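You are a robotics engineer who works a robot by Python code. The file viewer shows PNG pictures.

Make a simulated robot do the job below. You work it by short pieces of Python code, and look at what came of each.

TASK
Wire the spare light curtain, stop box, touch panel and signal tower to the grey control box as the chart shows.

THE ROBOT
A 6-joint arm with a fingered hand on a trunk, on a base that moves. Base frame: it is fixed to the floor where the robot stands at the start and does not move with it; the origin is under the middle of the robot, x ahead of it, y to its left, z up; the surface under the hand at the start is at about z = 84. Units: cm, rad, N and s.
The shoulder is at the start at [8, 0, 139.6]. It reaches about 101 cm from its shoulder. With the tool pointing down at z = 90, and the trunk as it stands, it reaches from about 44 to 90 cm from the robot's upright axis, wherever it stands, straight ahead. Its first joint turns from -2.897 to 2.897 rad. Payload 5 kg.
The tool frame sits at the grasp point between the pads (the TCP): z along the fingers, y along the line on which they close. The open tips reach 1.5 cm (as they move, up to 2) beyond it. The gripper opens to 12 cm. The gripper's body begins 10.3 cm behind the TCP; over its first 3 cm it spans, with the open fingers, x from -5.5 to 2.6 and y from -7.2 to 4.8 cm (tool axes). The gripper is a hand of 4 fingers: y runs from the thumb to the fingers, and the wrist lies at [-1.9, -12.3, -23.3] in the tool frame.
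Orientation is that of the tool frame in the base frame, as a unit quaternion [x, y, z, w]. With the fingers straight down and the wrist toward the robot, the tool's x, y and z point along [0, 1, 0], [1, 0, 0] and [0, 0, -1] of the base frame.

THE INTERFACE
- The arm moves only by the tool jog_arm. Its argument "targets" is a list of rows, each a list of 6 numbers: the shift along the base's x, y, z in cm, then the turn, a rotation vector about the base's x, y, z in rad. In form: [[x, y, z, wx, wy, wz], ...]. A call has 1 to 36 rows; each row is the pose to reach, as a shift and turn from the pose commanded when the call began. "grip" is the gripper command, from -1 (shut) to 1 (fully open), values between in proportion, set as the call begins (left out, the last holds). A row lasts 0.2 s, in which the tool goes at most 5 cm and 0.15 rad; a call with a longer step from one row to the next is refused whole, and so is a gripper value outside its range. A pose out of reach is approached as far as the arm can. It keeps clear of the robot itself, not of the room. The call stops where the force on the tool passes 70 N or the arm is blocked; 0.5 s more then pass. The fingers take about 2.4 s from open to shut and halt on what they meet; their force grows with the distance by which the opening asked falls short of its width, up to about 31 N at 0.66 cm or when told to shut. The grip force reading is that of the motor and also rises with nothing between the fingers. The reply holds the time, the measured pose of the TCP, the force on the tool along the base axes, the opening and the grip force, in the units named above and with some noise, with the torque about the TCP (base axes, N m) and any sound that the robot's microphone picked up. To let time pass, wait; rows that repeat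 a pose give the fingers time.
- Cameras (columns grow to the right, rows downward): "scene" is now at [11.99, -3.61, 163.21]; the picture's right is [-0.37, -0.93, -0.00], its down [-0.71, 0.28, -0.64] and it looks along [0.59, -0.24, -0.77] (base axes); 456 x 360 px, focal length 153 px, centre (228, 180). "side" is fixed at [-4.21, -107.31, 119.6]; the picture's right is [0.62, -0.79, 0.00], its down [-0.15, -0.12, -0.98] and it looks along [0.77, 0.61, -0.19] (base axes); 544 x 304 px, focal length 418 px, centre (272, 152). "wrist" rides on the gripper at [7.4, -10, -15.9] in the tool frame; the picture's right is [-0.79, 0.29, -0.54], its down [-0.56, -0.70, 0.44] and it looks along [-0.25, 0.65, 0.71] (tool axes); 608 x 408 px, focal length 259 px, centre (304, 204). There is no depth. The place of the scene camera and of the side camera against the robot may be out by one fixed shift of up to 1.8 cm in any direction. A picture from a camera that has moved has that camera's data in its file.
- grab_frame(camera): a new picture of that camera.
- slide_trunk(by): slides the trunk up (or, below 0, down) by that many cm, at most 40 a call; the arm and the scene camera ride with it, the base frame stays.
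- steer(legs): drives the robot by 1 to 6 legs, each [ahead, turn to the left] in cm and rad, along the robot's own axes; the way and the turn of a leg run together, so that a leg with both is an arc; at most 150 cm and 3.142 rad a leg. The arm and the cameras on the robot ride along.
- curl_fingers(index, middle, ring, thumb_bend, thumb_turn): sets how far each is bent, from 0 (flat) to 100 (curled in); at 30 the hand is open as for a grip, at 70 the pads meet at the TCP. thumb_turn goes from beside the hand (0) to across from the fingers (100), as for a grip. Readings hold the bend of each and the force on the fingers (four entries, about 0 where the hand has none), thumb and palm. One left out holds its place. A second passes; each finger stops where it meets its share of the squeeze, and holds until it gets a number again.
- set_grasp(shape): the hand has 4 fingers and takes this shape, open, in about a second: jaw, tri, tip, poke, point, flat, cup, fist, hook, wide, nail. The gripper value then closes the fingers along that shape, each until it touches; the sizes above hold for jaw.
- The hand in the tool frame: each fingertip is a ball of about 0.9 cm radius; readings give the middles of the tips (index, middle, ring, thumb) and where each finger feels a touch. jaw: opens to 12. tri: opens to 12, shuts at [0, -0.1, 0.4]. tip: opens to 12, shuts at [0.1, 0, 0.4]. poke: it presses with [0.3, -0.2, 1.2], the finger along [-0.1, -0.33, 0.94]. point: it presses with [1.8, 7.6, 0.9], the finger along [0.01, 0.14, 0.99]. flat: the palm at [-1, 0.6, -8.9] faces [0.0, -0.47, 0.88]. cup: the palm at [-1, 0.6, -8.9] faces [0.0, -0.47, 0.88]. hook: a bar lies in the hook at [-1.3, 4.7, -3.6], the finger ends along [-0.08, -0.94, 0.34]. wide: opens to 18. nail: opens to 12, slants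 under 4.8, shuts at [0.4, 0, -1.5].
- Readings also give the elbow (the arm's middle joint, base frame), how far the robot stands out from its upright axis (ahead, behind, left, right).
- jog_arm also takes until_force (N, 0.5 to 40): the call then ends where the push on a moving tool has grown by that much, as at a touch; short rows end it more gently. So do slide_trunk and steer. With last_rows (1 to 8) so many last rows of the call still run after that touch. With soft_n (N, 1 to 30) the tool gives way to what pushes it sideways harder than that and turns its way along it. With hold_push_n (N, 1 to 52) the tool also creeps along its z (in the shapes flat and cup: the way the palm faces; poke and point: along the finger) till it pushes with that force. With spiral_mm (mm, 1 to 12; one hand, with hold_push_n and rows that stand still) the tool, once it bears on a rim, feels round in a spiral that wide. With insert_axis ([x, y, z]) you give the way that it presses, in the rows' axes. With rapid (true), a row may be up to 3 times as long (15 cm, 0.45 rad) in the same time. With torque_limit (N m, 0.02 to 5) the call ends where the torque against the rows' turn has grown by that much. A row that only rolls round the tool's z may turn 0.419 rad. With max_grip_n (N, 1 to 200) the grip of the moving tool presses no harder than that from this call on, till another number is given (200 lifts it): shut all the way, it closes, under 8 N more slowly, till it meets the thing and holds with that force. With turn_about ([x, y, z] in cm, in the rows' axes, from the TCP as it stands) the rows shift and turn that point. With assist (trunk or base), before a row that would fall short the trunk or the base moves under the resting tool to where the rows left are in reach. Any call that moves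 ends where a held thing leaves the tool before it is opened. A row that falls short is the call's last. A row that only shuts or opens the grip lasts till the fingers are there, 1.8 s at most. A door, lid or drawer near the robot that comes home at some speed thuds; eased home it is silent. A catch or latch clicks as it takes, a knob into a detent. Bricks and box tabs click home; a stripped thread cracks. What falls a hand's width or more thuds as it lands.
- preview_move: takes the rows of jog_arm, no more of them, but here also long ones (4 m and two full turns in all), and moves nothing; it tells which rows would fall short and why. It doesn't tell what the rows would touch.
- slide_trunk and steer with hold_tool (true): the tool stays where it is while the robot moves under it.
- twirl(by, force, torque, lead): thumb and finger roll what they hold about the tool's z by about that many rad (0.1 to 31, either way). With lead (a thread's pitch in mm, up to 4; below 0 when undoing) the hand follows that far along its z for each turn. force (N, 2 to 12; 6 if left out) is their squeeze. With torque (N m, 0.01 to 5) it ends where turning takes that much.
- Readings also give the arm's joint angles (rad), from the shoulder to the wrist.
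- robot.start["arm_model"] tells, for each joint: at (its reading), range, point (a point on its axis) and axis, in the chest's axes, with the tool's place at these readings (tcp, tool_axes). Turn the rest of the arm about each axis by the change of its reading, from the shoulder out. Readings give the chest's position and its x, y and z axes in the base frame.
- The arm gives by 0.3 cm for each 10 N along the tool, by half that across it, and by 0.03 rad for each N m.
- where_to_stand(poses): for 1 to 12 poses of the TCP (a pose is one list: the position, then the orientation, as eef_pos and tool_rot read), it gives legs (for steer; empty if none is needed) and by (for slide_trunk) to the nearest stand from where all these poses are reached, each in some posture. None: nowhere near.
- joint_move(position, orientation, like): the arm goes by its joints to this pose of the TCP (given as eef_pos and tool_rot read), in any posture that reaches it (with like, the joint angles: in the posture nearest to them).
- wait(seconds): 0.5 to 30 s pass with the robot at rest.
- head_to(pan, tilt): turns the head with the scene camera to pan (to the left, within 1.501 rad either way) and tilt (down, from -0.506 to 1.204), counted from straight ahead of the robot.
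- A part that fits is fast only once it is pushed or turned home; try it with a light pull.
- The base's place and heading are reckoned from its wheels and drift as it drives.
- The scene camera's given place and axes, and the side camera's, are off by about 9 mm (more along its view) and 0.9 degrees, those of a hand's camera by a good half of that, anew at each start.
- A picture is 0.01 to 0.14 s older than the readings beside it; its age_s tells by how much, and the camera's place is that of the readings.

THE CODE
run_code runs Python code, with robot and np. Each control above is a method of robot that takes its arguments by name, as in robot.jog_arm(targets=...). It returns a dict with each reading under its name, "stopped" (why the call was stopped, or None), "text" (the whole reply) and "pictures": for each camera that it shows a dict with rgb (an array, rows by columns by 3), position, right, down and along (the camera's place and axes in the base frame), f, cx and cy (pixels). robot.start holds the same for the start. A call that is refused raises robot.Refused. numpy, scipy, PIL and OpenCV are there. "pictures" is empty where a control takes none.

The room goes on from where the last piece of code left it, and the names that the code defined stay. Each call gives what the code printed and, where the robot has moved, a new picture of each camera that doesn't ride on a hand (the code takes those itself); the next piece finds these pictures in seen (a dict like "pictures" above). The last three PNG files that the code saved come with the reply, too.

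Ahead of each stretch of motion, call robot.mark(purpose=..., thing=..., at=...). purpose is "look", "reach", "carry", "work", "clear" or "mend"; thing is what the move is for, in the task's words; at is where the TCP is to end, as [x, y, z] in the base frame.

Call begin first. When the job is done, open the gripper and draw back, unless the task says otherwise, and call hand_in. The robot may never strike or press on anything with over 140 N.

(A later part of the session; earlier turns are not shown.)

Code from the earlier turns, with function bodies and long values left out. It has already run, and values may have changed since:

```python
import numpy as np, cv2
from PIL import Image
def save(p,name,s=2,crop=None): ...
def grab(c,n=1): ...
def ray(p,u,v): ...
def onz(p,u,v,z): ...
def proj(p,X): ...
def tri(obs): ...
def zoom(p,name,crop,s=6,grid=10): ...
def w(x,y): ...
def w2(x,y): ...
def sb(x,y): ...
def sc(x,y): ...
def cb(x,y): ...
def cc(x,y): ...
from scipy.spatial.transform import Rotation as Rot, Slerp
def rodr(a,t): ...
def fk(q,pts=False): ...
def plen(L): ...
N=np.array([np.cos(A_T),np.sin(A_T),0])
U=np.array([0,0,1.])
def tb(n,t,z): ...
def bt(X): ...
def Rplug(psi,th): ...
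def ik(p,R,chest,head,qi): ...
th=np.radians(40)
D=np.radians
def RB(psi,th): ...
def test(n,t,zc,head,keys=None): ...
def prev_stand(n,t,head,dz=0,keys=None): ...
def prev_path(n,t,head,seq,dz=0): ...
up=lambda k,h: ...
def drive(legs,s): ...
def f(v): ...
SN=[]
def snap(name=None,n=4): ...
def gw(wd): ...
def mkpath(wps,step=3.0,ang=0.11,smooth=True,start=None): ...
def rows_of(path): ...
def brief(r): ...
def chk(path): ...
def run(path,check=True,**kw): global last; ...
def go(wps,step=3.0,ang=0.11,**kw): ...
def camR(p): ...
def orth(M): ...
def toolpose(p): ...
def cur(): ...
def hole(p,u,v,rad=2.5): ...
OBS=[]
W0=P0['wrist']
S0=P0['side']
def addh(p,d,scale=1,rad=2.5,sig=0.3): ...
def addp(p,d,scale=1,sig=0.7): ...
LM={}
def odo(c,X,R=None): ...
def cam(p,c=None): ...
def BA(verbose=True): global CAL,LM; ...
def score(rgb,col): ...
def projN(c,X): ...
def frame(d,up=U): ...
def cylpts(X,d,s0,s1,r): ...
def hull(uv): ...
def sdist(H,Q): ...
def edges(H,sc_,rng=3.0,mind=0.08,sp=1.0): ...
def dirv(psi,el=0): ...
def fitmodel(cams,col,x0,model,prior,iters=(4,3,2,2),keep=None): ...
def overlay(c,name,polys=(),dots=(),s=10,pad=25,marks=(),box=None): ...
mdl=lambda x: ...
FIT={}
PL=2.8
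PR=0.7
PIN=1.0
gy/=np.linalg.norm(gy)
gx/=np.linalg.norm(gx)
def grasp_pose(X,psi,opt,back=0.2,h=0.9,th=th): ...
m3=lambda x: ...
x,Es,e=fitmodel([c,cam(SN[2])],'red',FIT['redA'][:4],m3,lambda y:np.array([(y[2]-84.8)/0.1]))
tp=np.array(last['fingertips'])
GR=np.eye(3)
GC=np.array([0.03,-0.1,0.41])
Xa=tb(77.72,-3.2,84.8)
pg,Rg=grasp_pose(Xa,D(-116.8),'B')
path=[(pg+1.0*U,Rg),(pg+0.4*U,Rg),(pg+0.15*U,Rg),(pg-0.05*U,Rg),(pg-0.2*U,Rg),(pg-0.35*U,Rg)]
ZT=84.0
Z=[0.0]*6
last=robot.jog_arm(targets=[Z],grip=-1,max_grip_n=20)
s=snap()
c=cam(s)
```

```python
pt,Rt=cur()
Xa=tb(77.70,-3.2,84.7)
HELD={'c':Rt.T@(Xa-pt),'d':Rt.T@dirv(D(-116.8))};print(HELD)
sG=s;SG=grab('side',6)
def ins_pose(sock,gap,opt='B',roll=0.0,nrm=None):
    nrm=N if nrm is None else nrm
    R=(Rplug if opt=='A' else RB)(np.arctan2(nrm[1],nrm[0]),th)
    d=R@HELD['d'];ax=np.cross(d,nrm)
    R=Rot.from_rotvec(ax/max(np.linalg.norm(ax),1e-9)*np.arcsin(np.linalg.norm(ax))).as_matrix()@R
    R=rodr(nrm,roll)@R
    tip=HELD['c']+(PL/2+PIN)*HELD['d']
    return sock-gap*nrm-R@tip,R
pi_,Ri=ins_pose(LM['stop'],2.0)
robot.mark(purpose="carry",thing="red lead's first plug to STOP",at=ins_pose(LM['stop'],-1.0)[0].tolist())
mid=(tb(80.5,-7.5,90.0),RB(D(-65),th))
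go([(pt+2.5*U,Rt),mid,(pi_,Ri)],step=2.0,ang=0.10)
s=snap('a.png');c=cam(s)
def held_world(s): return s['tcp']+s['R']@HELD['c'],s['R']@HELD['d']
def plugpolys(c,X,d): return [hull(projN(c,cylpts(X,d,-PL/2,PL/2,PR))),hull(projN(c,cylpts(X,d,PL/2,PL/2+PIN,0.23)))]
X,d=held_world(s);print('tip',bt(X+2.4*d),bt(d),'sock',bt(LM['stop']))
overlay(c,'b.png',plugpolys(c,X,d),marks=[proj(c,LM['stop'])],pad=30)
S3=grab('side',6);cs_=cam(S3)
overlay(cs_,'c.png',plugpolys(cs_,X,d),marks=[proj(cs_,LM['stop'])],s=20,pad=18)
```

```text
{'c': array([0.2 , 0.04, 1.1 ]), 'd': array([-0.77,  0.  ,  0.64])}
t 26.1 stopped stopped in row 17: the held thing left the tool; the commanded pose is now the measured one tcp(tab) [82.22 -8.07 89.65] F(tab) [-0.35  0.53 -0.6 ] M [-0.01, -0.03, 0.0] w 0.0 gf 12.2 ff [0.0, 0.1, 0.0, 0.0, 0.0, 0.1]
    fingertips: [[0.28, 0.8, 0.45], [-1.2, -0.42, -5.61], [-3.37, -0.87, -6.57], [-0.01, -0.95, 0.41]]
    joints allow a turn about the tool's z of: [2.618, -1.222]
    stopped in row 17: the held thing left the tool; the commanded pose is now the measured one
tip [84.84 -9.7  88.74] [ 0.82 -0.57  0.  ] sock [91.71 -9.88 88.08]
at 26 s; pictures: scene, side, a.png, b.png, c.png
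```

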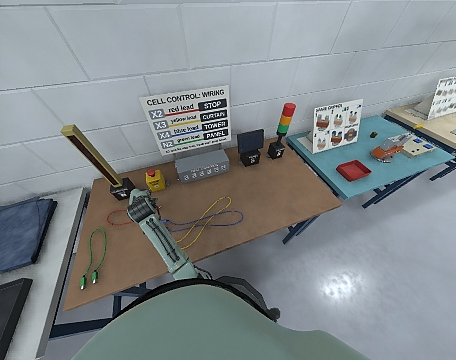

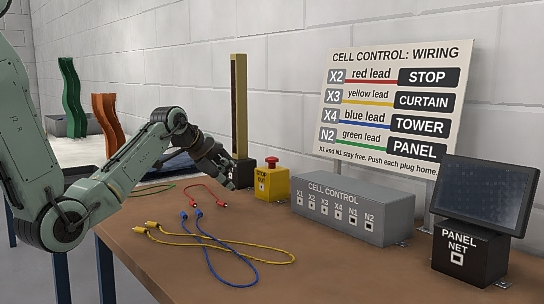

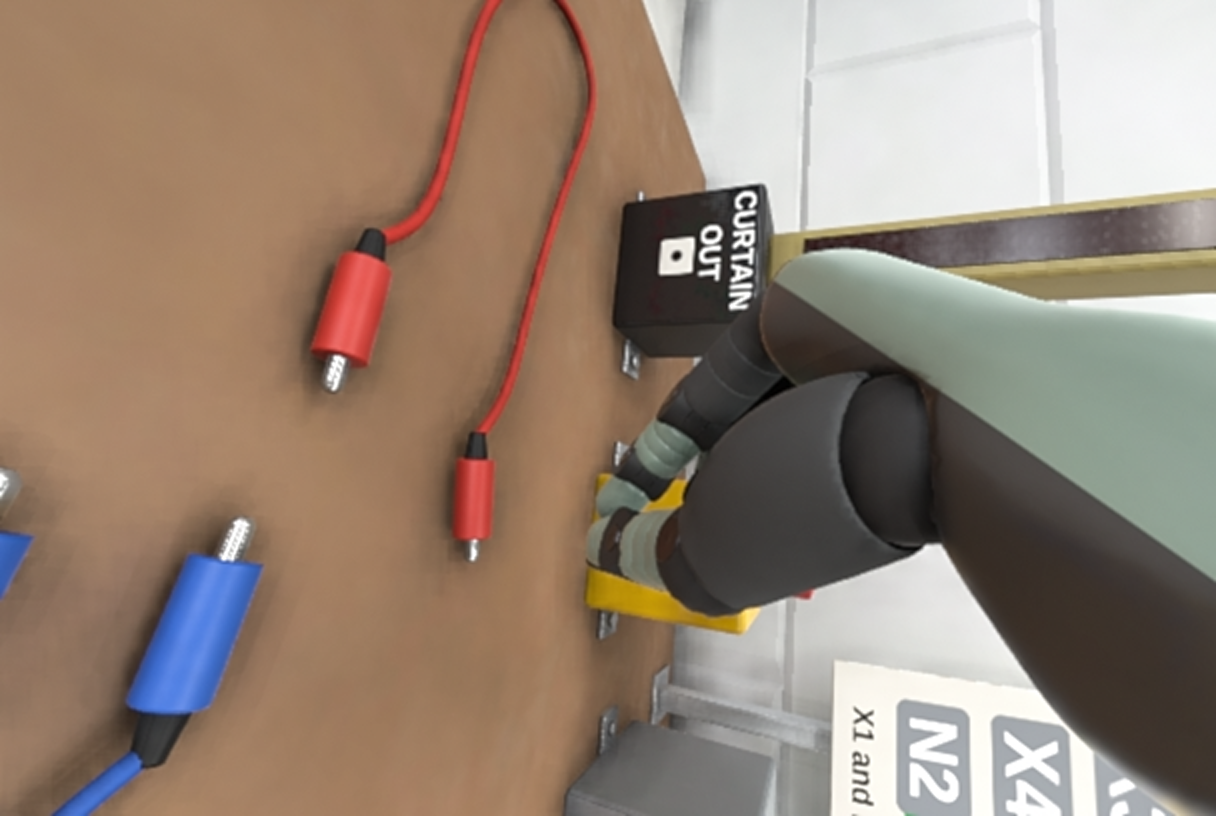

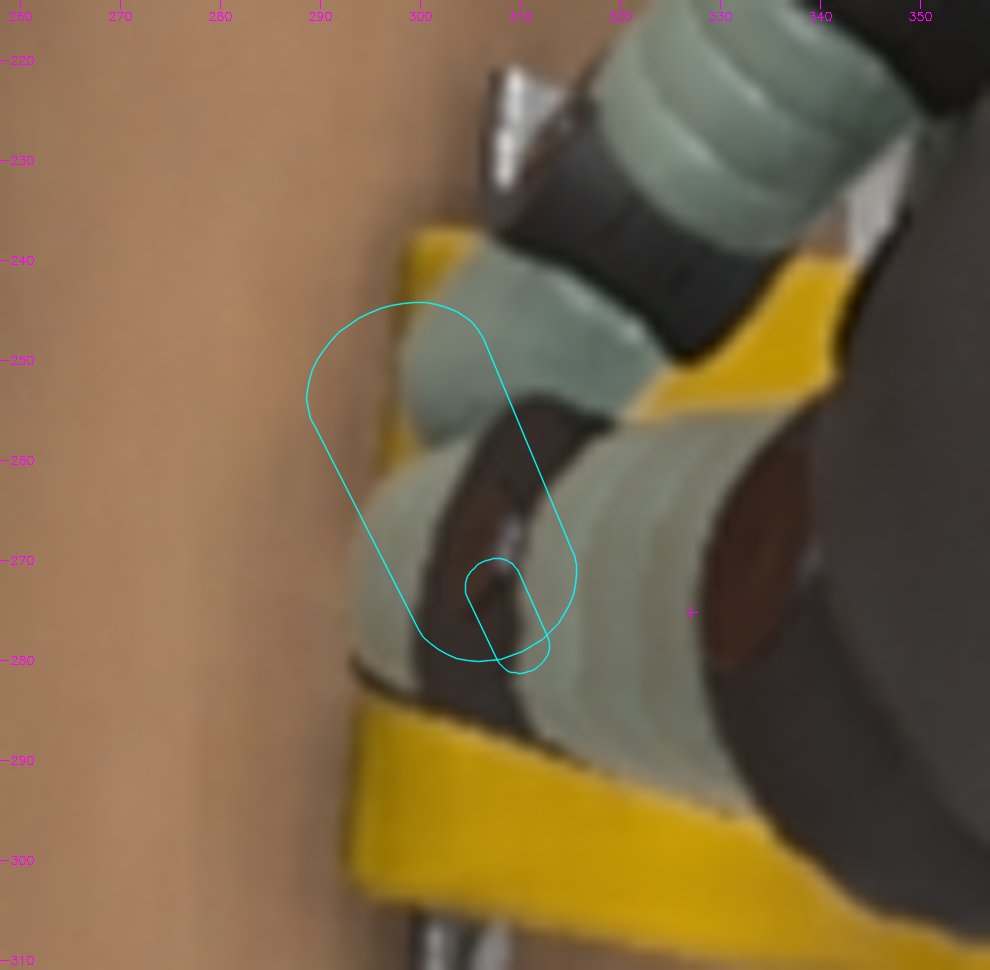

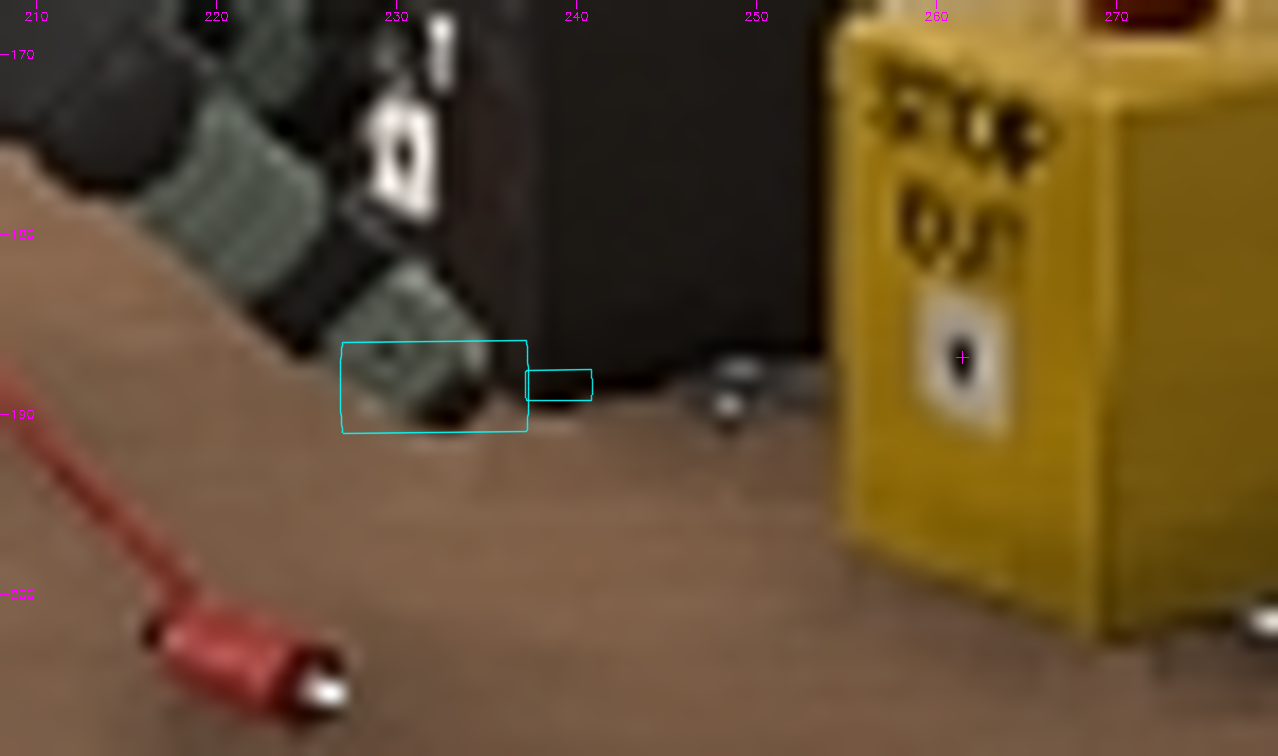

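```python
addh(s,{'curt':(676,256)},2,rad=4)
addp(s,{'blueA':(195,636)},2,sig=1.5)
def fit_table(s,col,uv,psi,extra=(),zc=None):
    c=cam(s);zc=ZT+PR if zc is None else zc
    X=onz(c,uv[0],uv[1],zc)
    m=lambda x:cylpts(x[:3],dirv(x[3]),-PL/2,PL/2,PR-0.02)
    x,Es,e=fitmodel([c]+list(extra),col,np.r_[X,psi],m,lambda y:np.array([(y[2]-zc)/0.03]),iters=(5,4,3,2))
    print(col,bt(x[:3]),'psi %.1f'%np.degrees(x[3]),'res %.2f'%e,len(Es[0]))
    return x,hull(projN(c,m(x))),Es[0]
xa,Ha,Ea=fit_table(s,'red',(237,250),D(-120))
xb,Hb,Eb=fit_table(s,'red',(176,154),D(-117))
xc,Hc,Ec=fit_table(s,'blue',(97,318),D(64))
overlay(cam(s),'a.png',[Ha,Hb,Hc],[Ea,Eb,Ec])
robot.mark(purpose="mend",thing="red lead's first plug",at=(xa[:3]+0.3*U).tolist())
last=robot.set_grasp(shape='nail');brief(last);print(last['bend'])
s=snap('b.png');S3=grab('side',4);zoom(S3,'c.png',(160,130,290,220),10)
```

```text
6 curt 338.32 127.91 d 0.3 -0.1
red [79.79 -7.75 84.71] psi -96.4 res 0.18 117
red [73.39 -2.95 84.72] psi -111.2 res 0.24 156
blue [ 71.14 -10.72  84.84] psi 63.9 res 0.33 244
t 27.0 stopped None tcp(tab) [82.37 -8.21 89.6 ] F(tab) [0.46 0.23 0.  ] M [0.01, -0.03, -0.01] w 11.03 gf 0.1 ff [0.0, 0.0, 0.1, 0.0, 0.0, 0.0]
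    fingertips: [[-0.01, 6.59, 0.43], [-1.2, -0.42, -5.61], [-3.37, -0.87, -6.57], [0.01, -6.52, 0.33]]
[32.0, 93.0, 95.0, 33.0, 98.0]
at 27 s; pictures: scene, side, a.png, b.png, c.png
```

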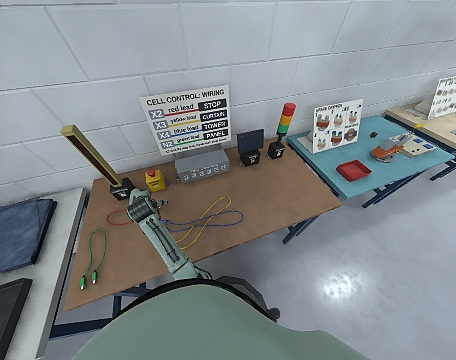

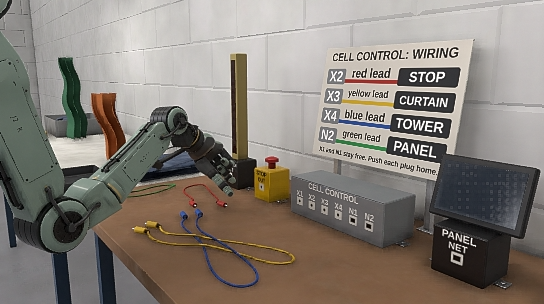

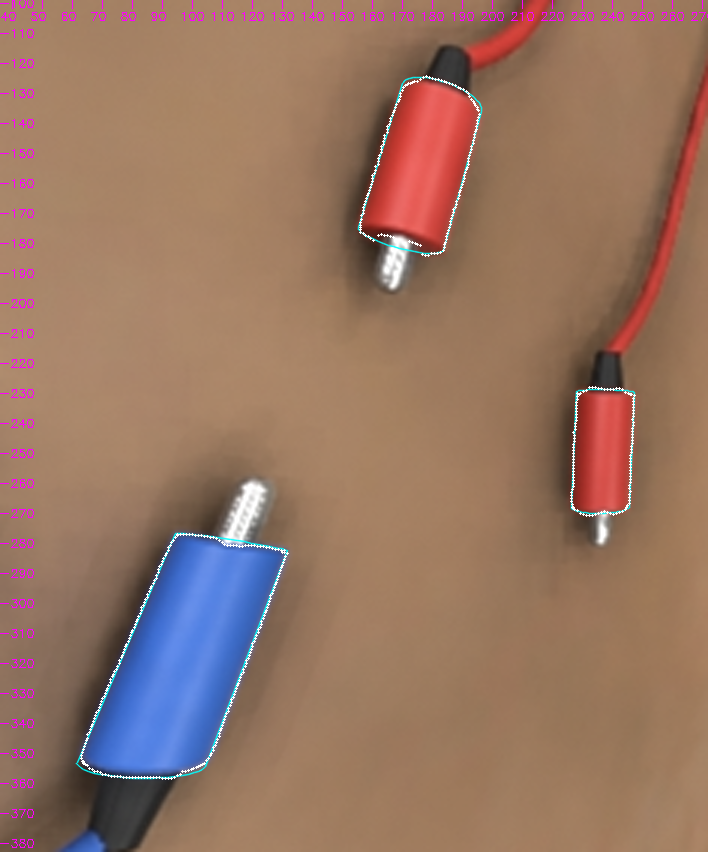

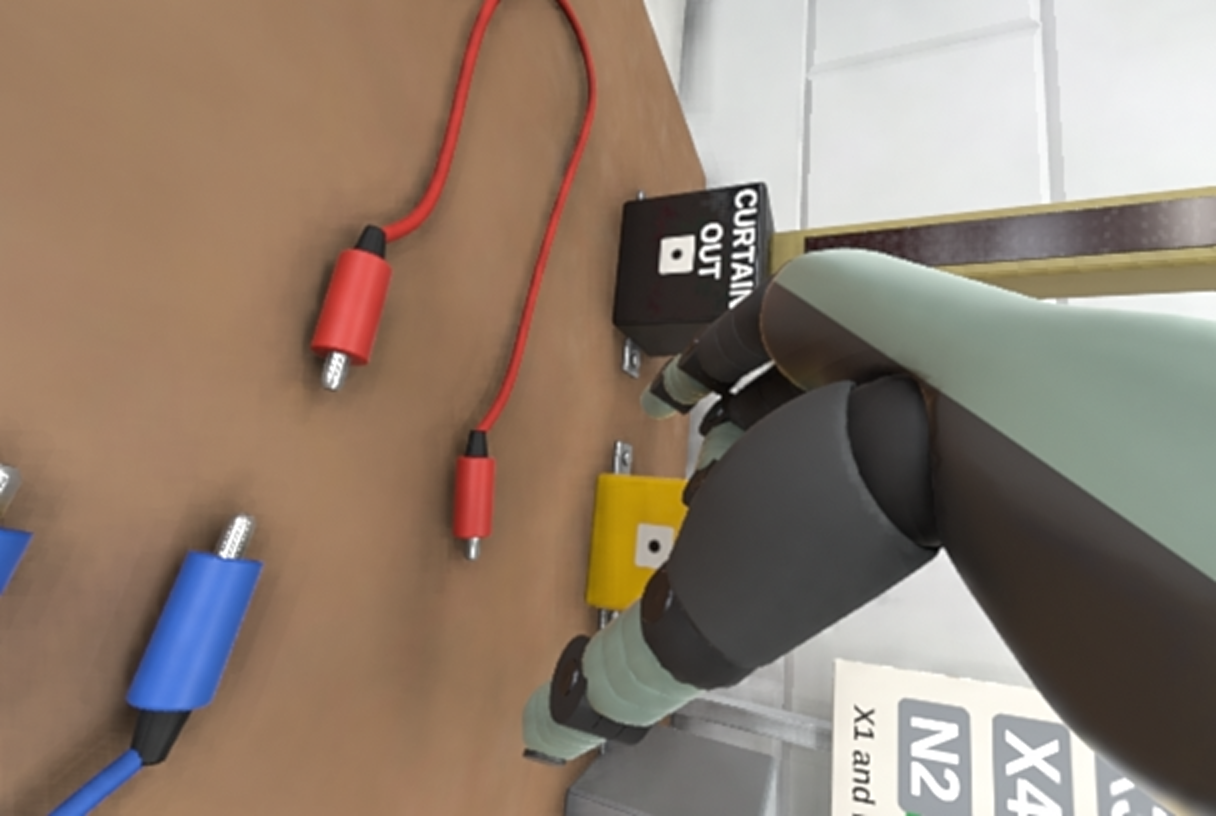

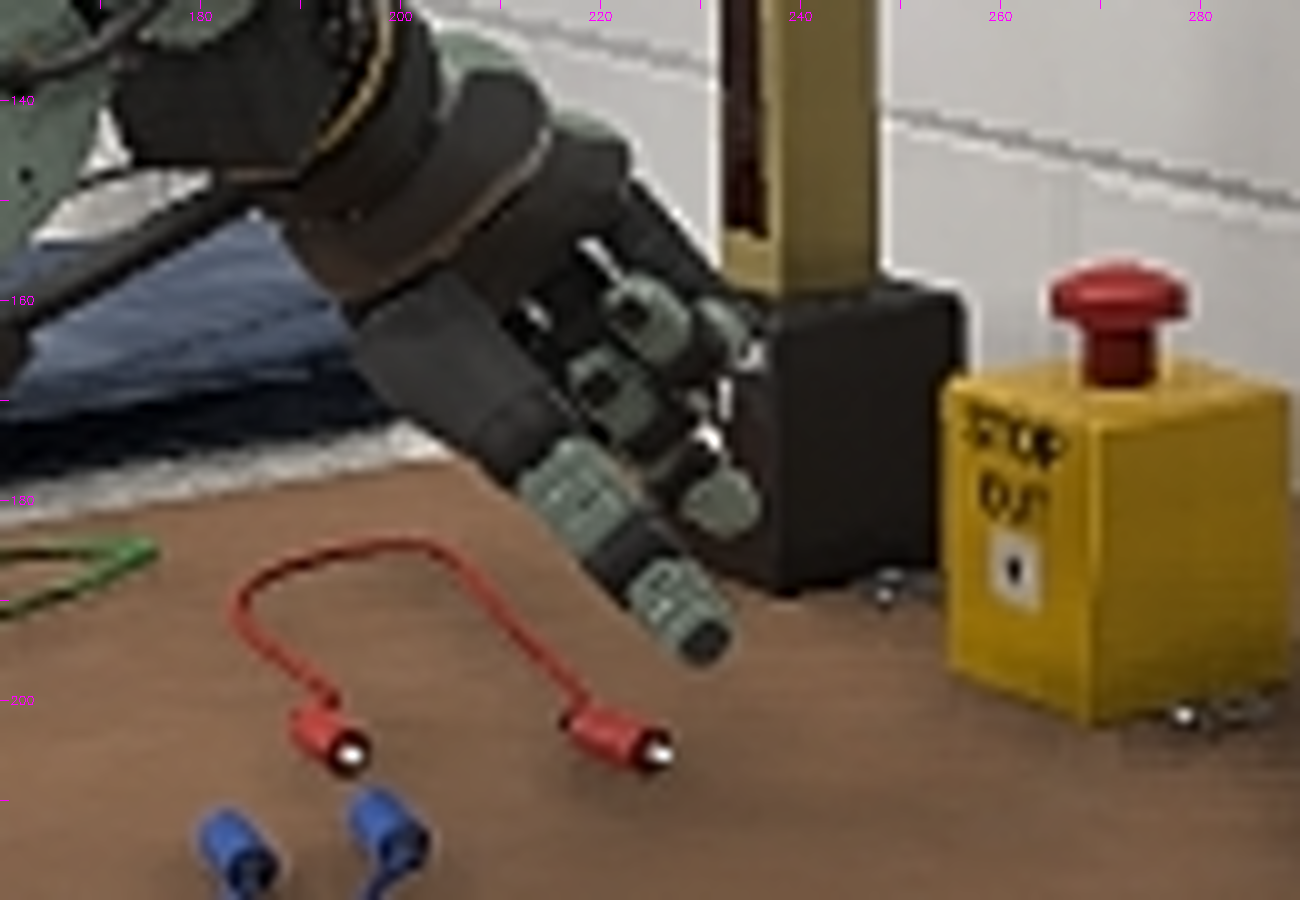

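```python
addh(s,{'curt':(676,254),'stop':(654,546)},2,rad=4)
OBS[:]=[o for o in OBS if not(o[0]['id']==6 and o[1]=='blueA')]
addp(SN[6],{'blueA':tuple(proj(cam(SN[6]),xc[:3]))},sig=1.0)
BA()
pg,Rg=grasp_pose(xa[:3].copy(),xa[3],'B',th=D(35))
go([(pg+2.2*U,Rg)],step=2.0,grip=gw(2.5))
print(last['bend'])
s=snap();c=cam(s);tp=np.array(last['fingertips'])
tw=[s['tcp']+s['R']@tp[0],s['tcp']+s['R']@tp[3]];print([bt(a) for a in tw])
overlay(c,'a.png',[hull(projN(c,m3(xa)))],marks=[proj(c,a) for a in tw],pad=45)
S3=grab('side',6);cs_=cam(S3);overlay(cs_,'b.png',[hull(projN(cs_,m3(xa)))],marks=[proj(cs_,a) for a in tw],pad=30,s=14)
```

```text
7 curt 338.45 127.21 d 0.4 0.2
7 stop 327.16 273.20 d 0.2 0.2
cost 15.46931538819265
HE [0.29 0.   0.5 ] [-0.23  0.25  0.07] sd [0.08 0.08 0.08] [0.18 0.1  0.12]
side [0.96 0.16 0.36] [ 0.15 -0.33 -0.05] odo [ 0.46 -0.09] 0.011106405203233558
  curt [91.58  7.15 88.11] sd [0.06 0.07 0.07]
  stop [91.63 -9.83 88.1 ] sd [0.07 0.07 0.06]
    X1 [ 91.68 -26.61  88.09] sd [0.09 0.06 0.07]
    X2 [ 91.69 -31.11  88.1 ] sd [0.09 0.06 0.07]
    X3 [ 91.7  -35.61  88.1 ] sd [0.09 0.06 0.07]
    X4 [ 91.71 -40.11  88.1 ] sd [0.09 0.06 0.07]
    N1 [ 91.71 -44.61  88.1 ] sd [0.1  0.06 0.07]
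    N2 [ 91.72 -49.11  88.11] sd [0.1  0.07 0.07]
 panel [ 91.77 -68.85  88.09] sd [0.13 0.09 0.07]
  redA [77.65 -3.16 84.8 ] sd [0.07 0.09 0.07]
  redB [73.66 -2.25 84.83] sd [0.07 0.09 0.07]
 blueA [ 71.13 -10.79  84.79] sd [0.06 0.08 0.07]
 blueB [ 67.3  -10.02  84.8 ] sd [0.07 0.1  0.07]
  yelA [ 58.46 -11.81  84.8 ] sd [0.08 0.12 0.08]
  yelB [ 54.9  -13.65  84.81] sd [0.08 0.13 0.08]
  chBL [104.79 -16.85  97.51] sd [0.29 0.16 0.21]
tips [[0.2, -1.3], [1.7, 0.7], [0.2, 0.9], [2.3, 1.2], [0.5, 0.5], [-0.5, -1.9]]
t 29.4 stopped None tcp(tab) [79.81 -7.49 87.42] F(tab) [0.19 0.05 0.3 ] M [0.01, -0.01, -0.01] w 2.58 gf 0.1 ff [0.0, 0.0, 0.1, 0.1, 0.1, 0.0]
    fingertips: [[0.39, 2.11, -1.47], [-1.2, -0.42, -5.61], [-3.26, -0.79, -6.59], [0.3, -2.47, -1.65]]
    joints allow a turn about the tool's z of: [1.222, -1.571]
[72.0, 93.0, 95.0, 48.0, 100.0]
[array([81.6 , -5.92, 88.57]), array([77.07, -6.56, 88.76])]
at 29 s; pictures: scene, side, a.png, b.png
```

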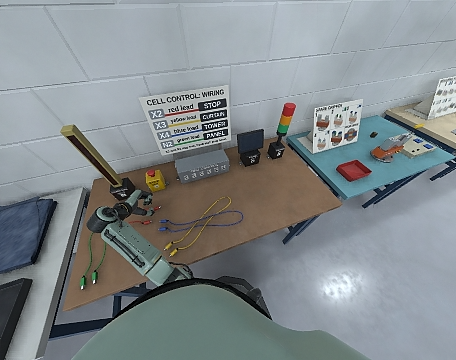

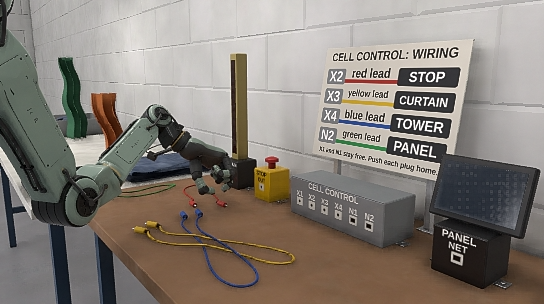

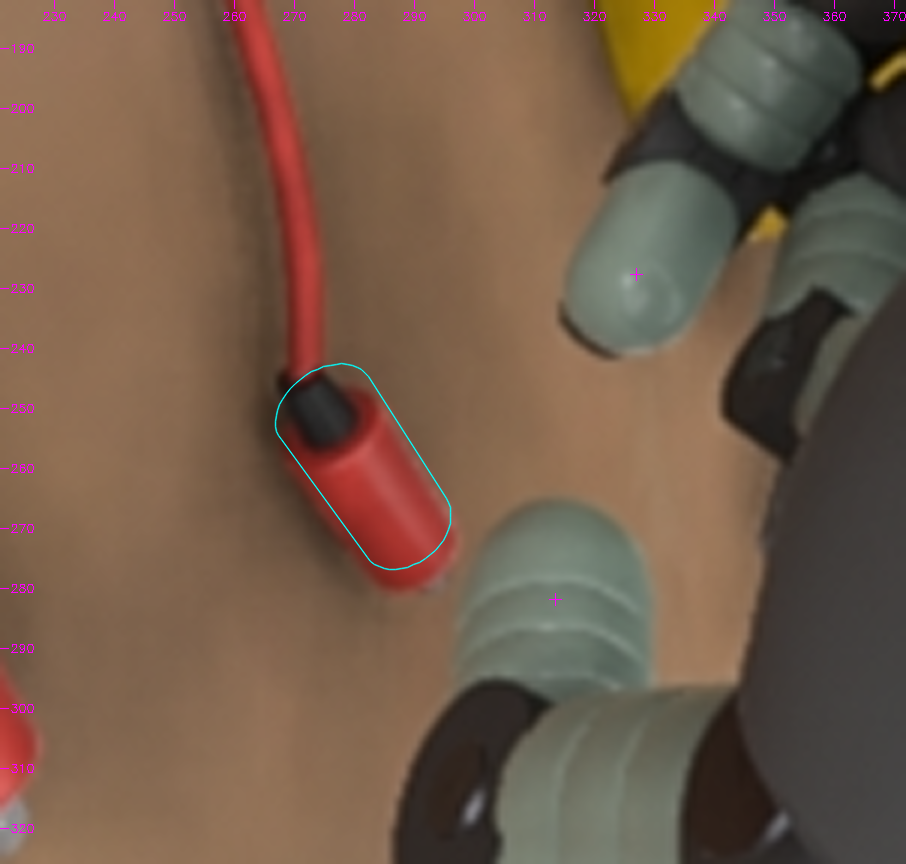

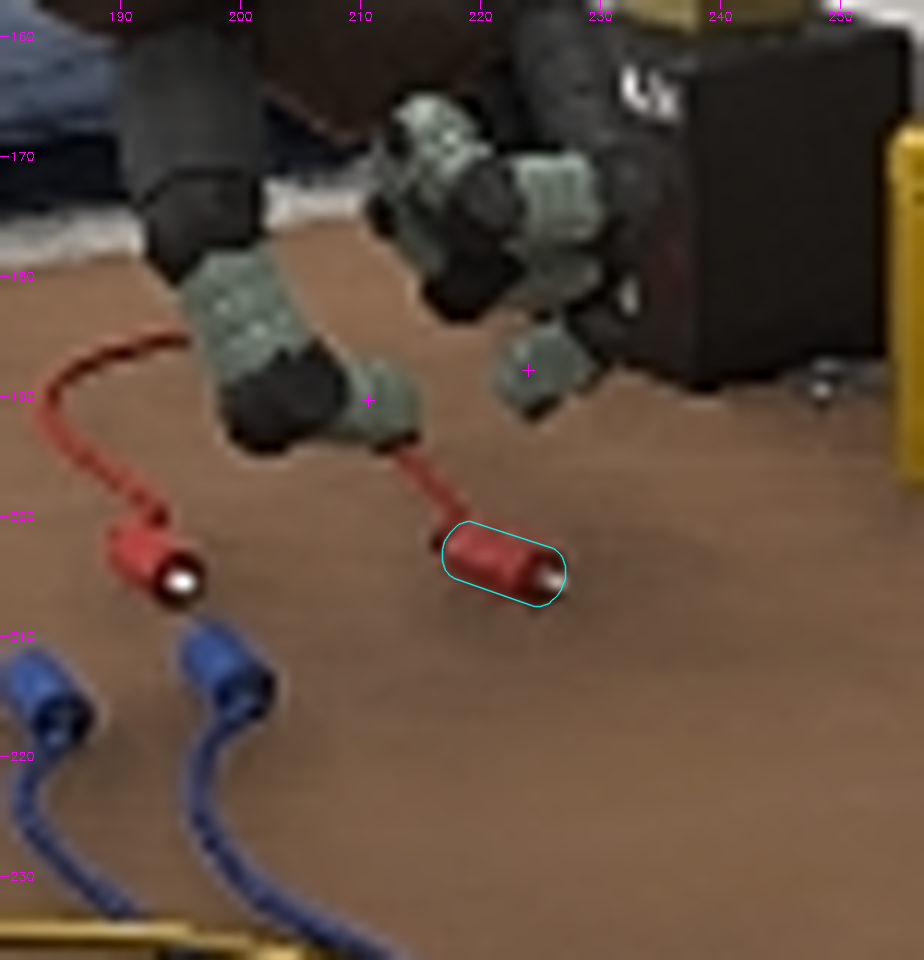

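```python
ZT=84.1
xa,Ha,Ea=fit_table(s,'red',(286,263),xa[3],extra=[cam(SN[7])])
TH=D(35);GCN=np.array([0.35,-0.15,-1.55])
def nail_pose(X,psi,opt,back=0.2,h=0.95,th=TH,roll=D(3)):
    R=(Rplug(psi,th) if opt=='A' else RB(psi,th))
    ax=np.cross(R[:,1],U)   # turning about this lifts the index side, lowers the thumb
    R=rodr(ax/np.linalg.norm(ax),roll)@R
    c=X-back*dirv(psi);c[2]=ZT+h
    return c-R@GCN,R
def tipsw():
    p,R=cur();tp=np.array(last['fingertips']);return [bt(p+R@tp[i]) for i in (0,3)]
pg,Rg=nail_pose(xa[:3].copy(),xa[3],'B')
print(bt(pg),bt(cur()[0]))
run(mkpath([(pg+1.5*U,Rg),(pg+0.6*U,Rg)],step=1.2,smooth=False)+[(pg+h*U,Rg) for h in (0.35,0.15,0,-0.15,-0.3,-0.45)],until_force=4)
print('err',bt(cur()[0]-pg),tipsw())
s=snap();c=cam(s);overlay(c,'a.png',[hull(projN(c,m3(xa)))],pad=40)
S3=grab('side',6);cs_=cam(S3);overlay(cs_,'b.png',[hull(projN(cs_,m3(xa)))],pad=25,s=16)
```

```text
red [79.47 -7.78 84.89] psi -96.7 res 0.23 85
[79.82 -8.72 83.99] [79.69 -7.38 87.59]
t 32.2 stopped stopped in row 8: the force on the tool changed by as much as was asked; the commanded pose now lies on the row's line, as far along as the tool got tcp(tab) [79.94 -8.6  84.14] F(tab) [0.61 0.06 2.9 ] M [0.02, 0.01, -0.04] w 2.58 gf 0.0 ff [0.0, 0.0, 0.1, 0.0, 2.5, 0.0]
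    fingertips: [[0.43, 2.18, -1.41], [-1.17, -0.33, -5.53], [-3.36, -0.8, -6.5], [0.23, -2.23, -1.64]]
    touch: [-, -, -, [0.91, -1.61, -0.69]]
    joints allow a turn about the tool's z of: [1.396, -1.745]
    stopped in row 8: the force on the tool changed by as much as was asked; the commanded pose now lies on the row's line, as far along as the tool got
err [ 0.1  -0.03  0.12] [array([81.85, -7.28, 85.13]), array([77.49, -7.97, 85.21])]
at 32 s; pictures: scene, side, a.png, b.png
```

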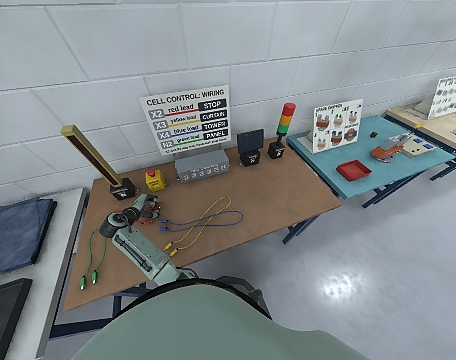

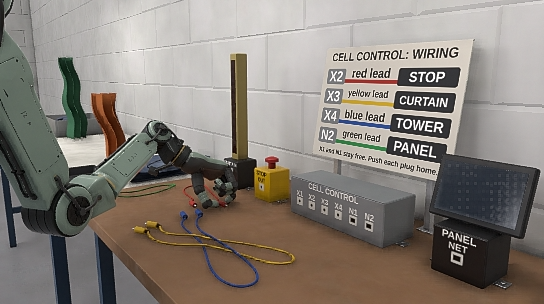

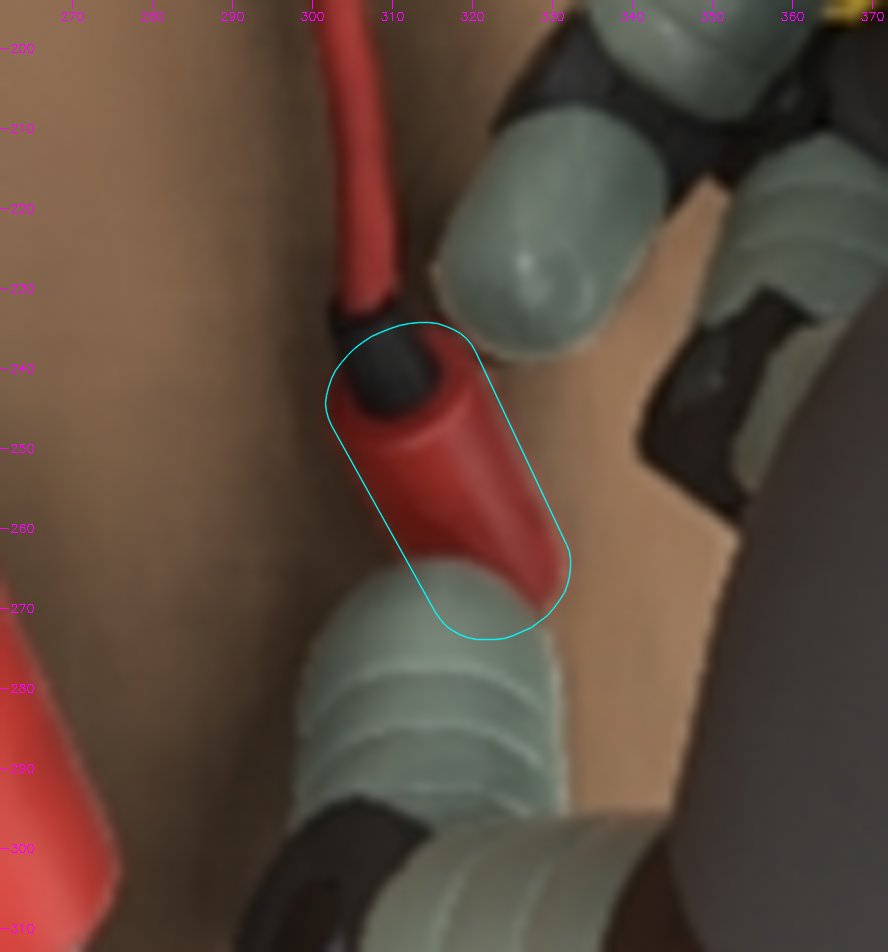

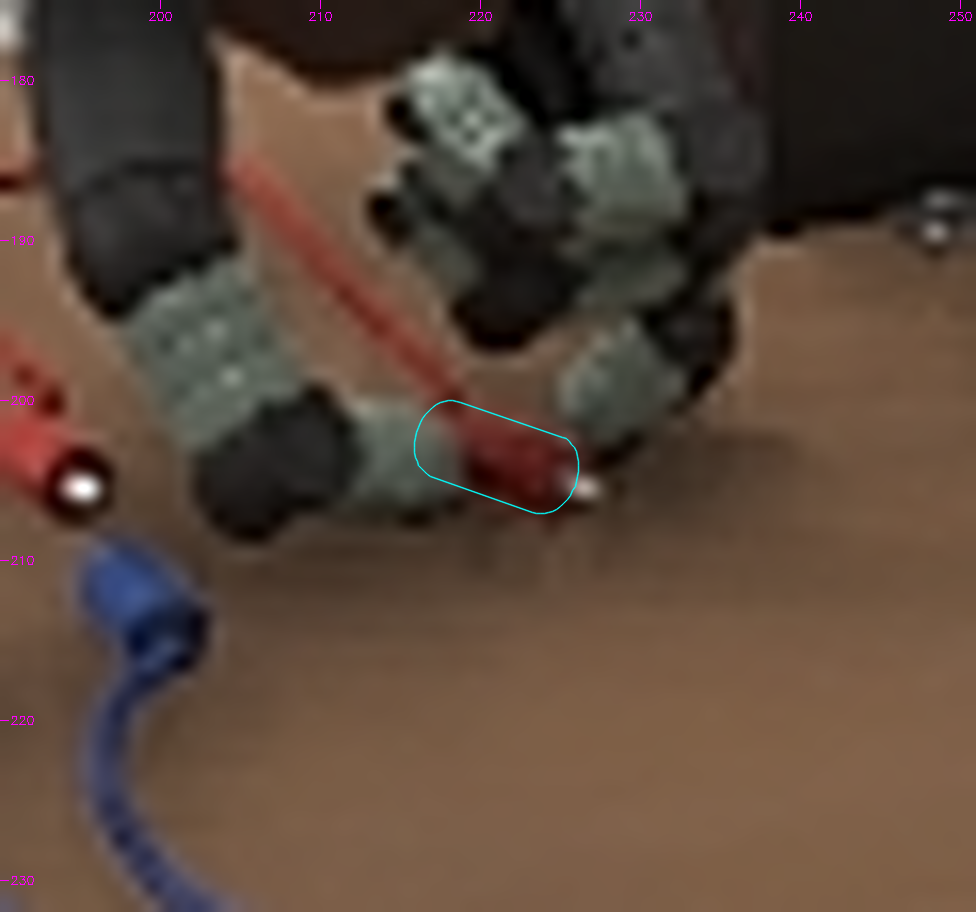

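```python
last=robot.jog_arm(targets=[Z],grip=-1,max_grip_n=6);brief(last)
s=snap();c=cam(s);im1=overlay(c,None,[hull(projN(c,m3(xa)))],box=(285,205,360,295),s=7)
pt,Rt=cur();HELD={'c':Rt.T@(xa[:3]-0.07*U-pt),'d':Rt.T@dirv(xa[3])};print(HELD,tipsw())
run([(pt+0.6*U,Rt),(pt+1.4*U,Rt)])
s=snap();c=cam(s);X,d=held_world(s);im2=overlay(c,None,plugpolys(c,X,d),box=(285,205,360,295),s=7)
Image.fromarray(np.hstack([im1,im2])).save('a.png')
S3=grab('side',6);cs_=cam(S3);overlay(cs_,'b.png',plugpolys(cs_,X,d),pad=22,s=18)
```

```text
t 33.3 stopped None tcp(tab) [79.93 -8.63 84.16] F(tab) [-0.4   0.72  2.2 ] M [0.05, 0.04, -0.01] w 1.02 gf 6.0 ff [3.0, 0.0, 0.1, 0.0, 2.7, 0.0]
    mean force: [0.25, -0.11, 2.66]
    fingertips: [[0.51, 1.35, -1.46], [-1.17, -0.33, -5.53], [-3.36, -0.8, -6.5], [0.34, -1.61, -1.7]]
    touch: [[0.67, 0.62, -1.03], -, -, [0.6, -0.86, -1.17]]
    joints allow a turn about the tool's z of: [1.396, -1.745]
{'c': array([ 0.44, -0.24, -1.18]), 'd': array([-0.82, -0.  ,  0.57])} [array([81.  , -7.33, 85.1 ]), array([78.06, -7.77, 85.24])]
t 34.2 stopped None tcp(tab) [79.89 -8.76 85.25] F(tab) [ 0.12 -0.07 -0.6 ] M [0.03, 0.03, -0.01] w 0.9 gf 3.3 ff [2.1, 0.0, 0.1, 0.0, 2.1, 0.0]
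    fingertips: [[0.44, 1.15, -1.44], [-1.06, -0.42, -6.37], [-3.26, -0.68, -7.31], [0.22, -1.72, -1.74]]
    touch: [[0.6, 0.51, -1.41], -, -, [0.35, -0.88, -1.36]]
    joints allow a turn about the tool's z of: [1.396, -1.745]
at 34 s; pictures: scene, side, a.png, b.png
```

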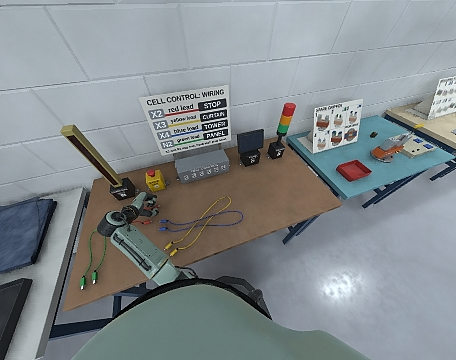

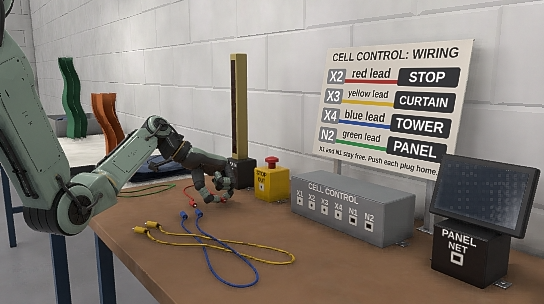

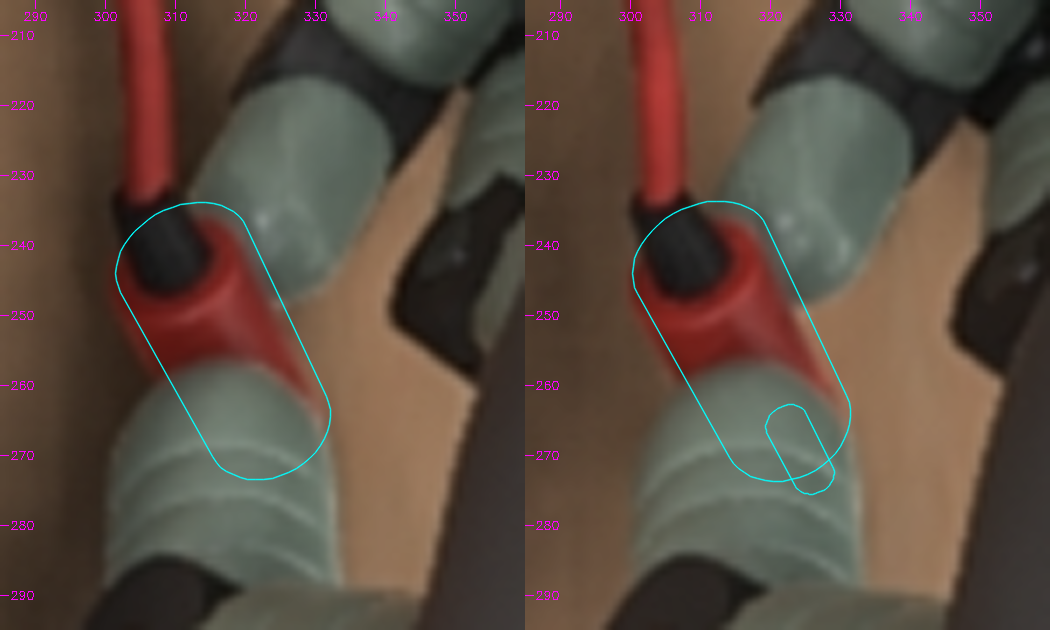

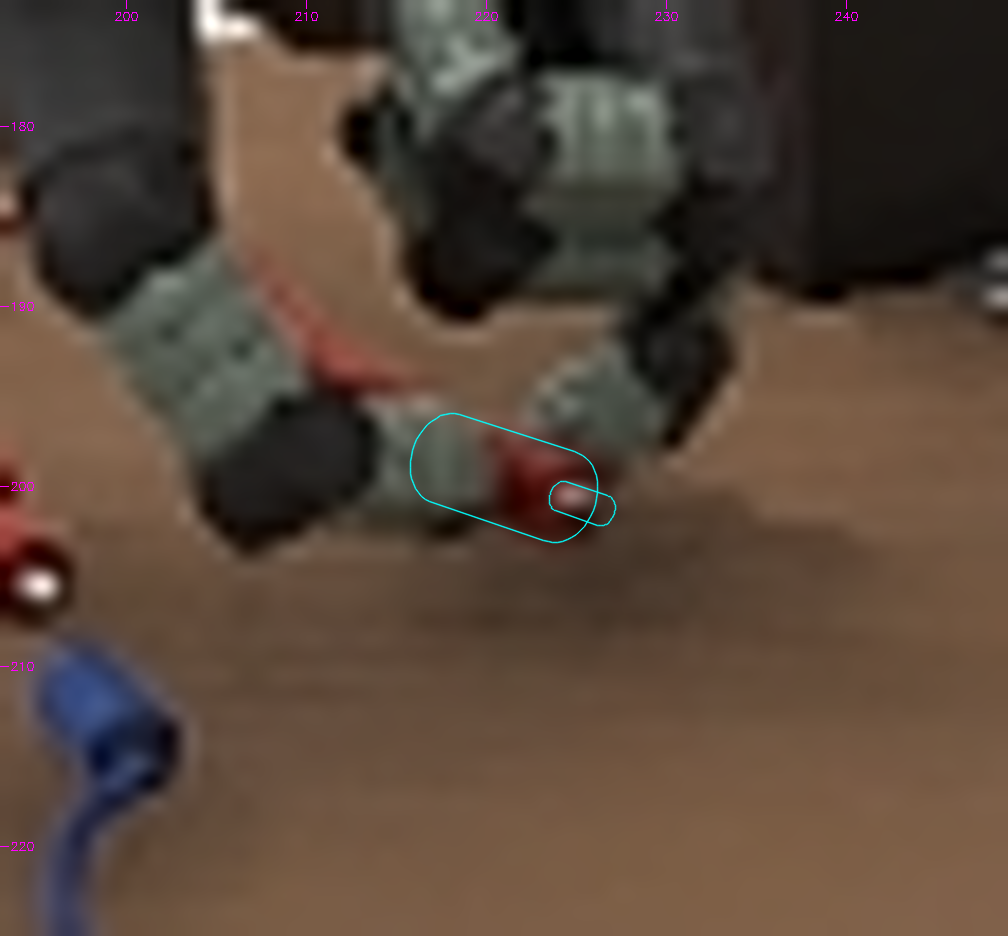

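```python
def inhand(s,col='red',x0=None,keep=None,pr=(0.15,0.15,0.15,0.06,0.06)):
    """fit the plug's pose in the tool frame from a wrist picture"""
    c=cam(s);X0,d0=held_world(s);d0,a,b=frame(d0)
    def pose(x): 
        d=d0+x[3]*a+x[4]*b;return X0+x[0]*d0+x[1]*a+x[2]*b,d/np.linalg.norm(d)
    m=lambda x:cylpts(*pose(x),-PL/2,PL/2,PR-0.02)
    x,Es,e=fitmodel([c],col,np.zeros(5),m,lambda y:y/np.array(pr),iters=(3,3,2),keep=keep)
    X,d=pose(x);print('inhand dx',x[:3],'yaw,pitch',np.degrees(x[3:]),'res %.2f'%e,len(Es[0]))
    return {'c':s['R'].T@(X-s['tcp']),'d':s['R'].T@d},Es[0]
def relief(s,box):
    x0,y0,x1,y1=box;im=s['rgb'][y0:y1,x0:x1].astype(float)
    wgt=np.clip(1-(im[...,0]-im[...,1])/14,0,1)*np.clip((75-im.max(2))/20,0,1)
    yy,xx=np.mgrid[y0:y1,x0:x1]+.5;return np.array([(wgt*xx).sum(),(wgt*yy).sum()])/wgt.sum()
sA=s;print(relief(SN[-2],(300,230,317,250)),relief(sA,(299,230,316,250)))
last=robot.wait(seconds=3);brief(last)
s=snap();c=cam(s);X,d=held_world(s);im3=overlay(c,None,plugpolys(c,X,d),box=(285,205,360,295),s=7)
print(relief(s,(299,230,316,250)))
Image.fromarray(np.hstack([im2,im3])).save('a.png')
```

```text
[308.04 239.68] [307.25 240.31]
t 37.2 stopped None tcp(tab) [79.89 -8.75 85.25] F(tab) [-0.39  0.31  0.3 ] M [-0.03, 0.02, 0.0] w 0.9 gf 3.5 ff [2.6, 0.0, 0.1, 0.0, 2.6, 0.1]
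    mean force: [-0.03, 0.06, -0.15]
    fingertips: [[0.44, 1.15, -1.44], [-1.06, -0.42, -6.37], [-3.3, -0.69, -7.17], [0.32, -1.7, -1.74]]
    touch: [[0.47, 0.54, -1.3], -, -, [0.27, -0.9, -1.33]]
[307.37 240.35]
at 37 s; pictures: scene, side, a.png
```

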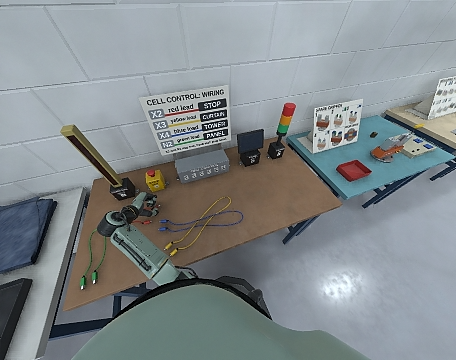

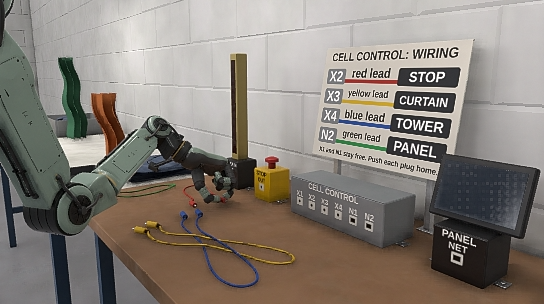

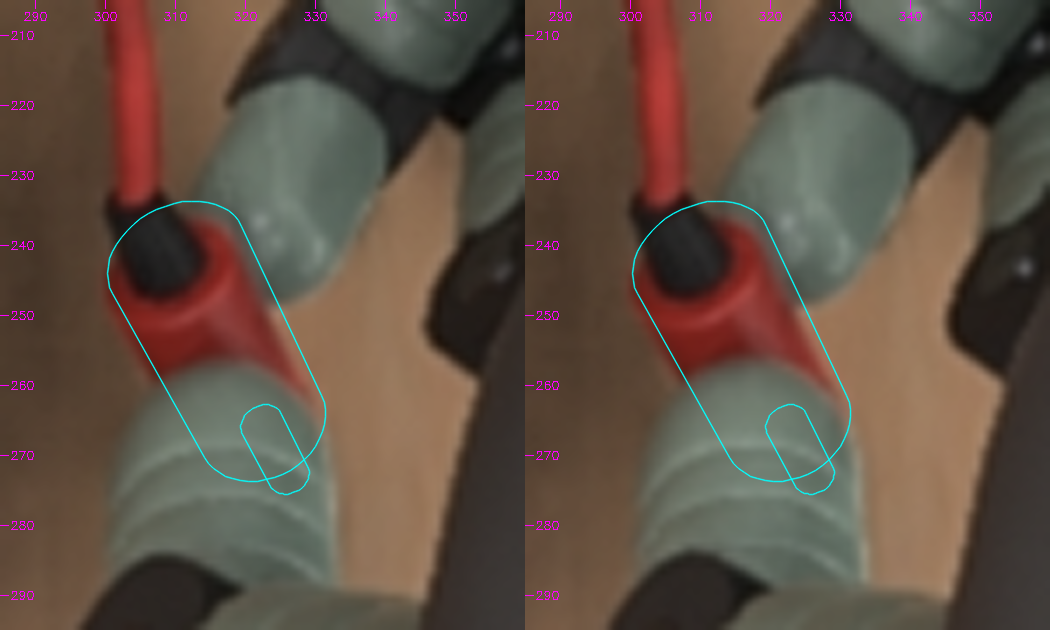

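```python
print('stop top',bt(tri([(cam(W0),)+w(815,358)[1:],(cam(S0),)+sc(222,143)[1:],(cam(SN[2]),)+(210+925/6,5+945/6)])[0]))
print('box top',bt(tri([(cam(W0),)+w(1110,637)[1:],(cam(S0),)+sc(404,182)[1:],(cam(SN[1]),170+372/5,10+120/5)])[0]))
H2,E=inhand(s)
HELD=H2;X,d=held_world(s);print(bt(X),bt(d))
pc,Rc=cur()
run([(pc-0.6*U,Rc),(pc-1.0*U,Rc)])
Xa=X.copy();psi=np.arctan2(d[1],d[0])
pg,Rg=nail_pose(Xa,psi,'B',back=0.6,h=1.15,th=D(47))
run(mkpath([(pg,Rg)],ang=0.05),grip=gw(2.0))
print(tipsw())
s=snap();xa,Ha,Ea=fit_table(s,'red',proj(cam(s),np.r_[Xa[:2],84.8]),psi)
overlay(cam(s),'a.png',[Ha],[Ea],pad=35)
S3=grab('side',6);zoom(S3,'b.png',(140,150,260,225),11)
```

```text
stop top [91.82 -6.23 92.88]
box top [ 91.8  -23.02  93.93]
inhand dx [ 0.47  0.2  -0.23] yaw,pitch [0.12 1.12] res 0.11 51
[79.7  -8.29 85.82] [ 0.15 -0.99  0.02]
t 37.9 stopped None tcp(tab) [79.93 -8.79 84.48] F(tab) [-0.12  0.07  0.5 ] M [0.01, 0.01, 0.01] w 0.9 gf 3.2 ff [2.5, 0.1, 0.0, 0.1, 2.6, 0.0]
    fingertips: [[0.44, 1.15, -1.44], [-1.06, -0.42, -6.37], [-3.3, -0.69, -7.17], [0.32, -1.7, -1.74]]
    touch: [[0.49, 0.54, -1.26], -, -, [0.35, -0.84, -1.28]]
    joints allow a turn about the tool's z of: [1.396, -1.745]
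t 39.4 stopped None tcp(tab) [79.97 -9.   84.4 ] F(tab) [-0.45 -0.64 -0.4 ] M [0.01, 0.01, 0.0] w 2.03 gf 0.0 ff [0.0, 0.0, 0.1, 0.0, 0.2, 0.0]
    fingertips: [[0.39, 1.87, -1.44], [-1.22, -0.37, -5.56], [-3.24, -0.91, -6.55], [0.17, -1.94, -1.7]]
    joints allow a turn about the tool's z of: [1.396, -1.92]
[array([81.58, -7.47, 85.12]), array([77.79, -7.99, 85.26])]
red [79.96 -8.42 84.51] psi -96.7 res 0.10 59
at 39 s; pictures: scene, side, a.png, b.png
```

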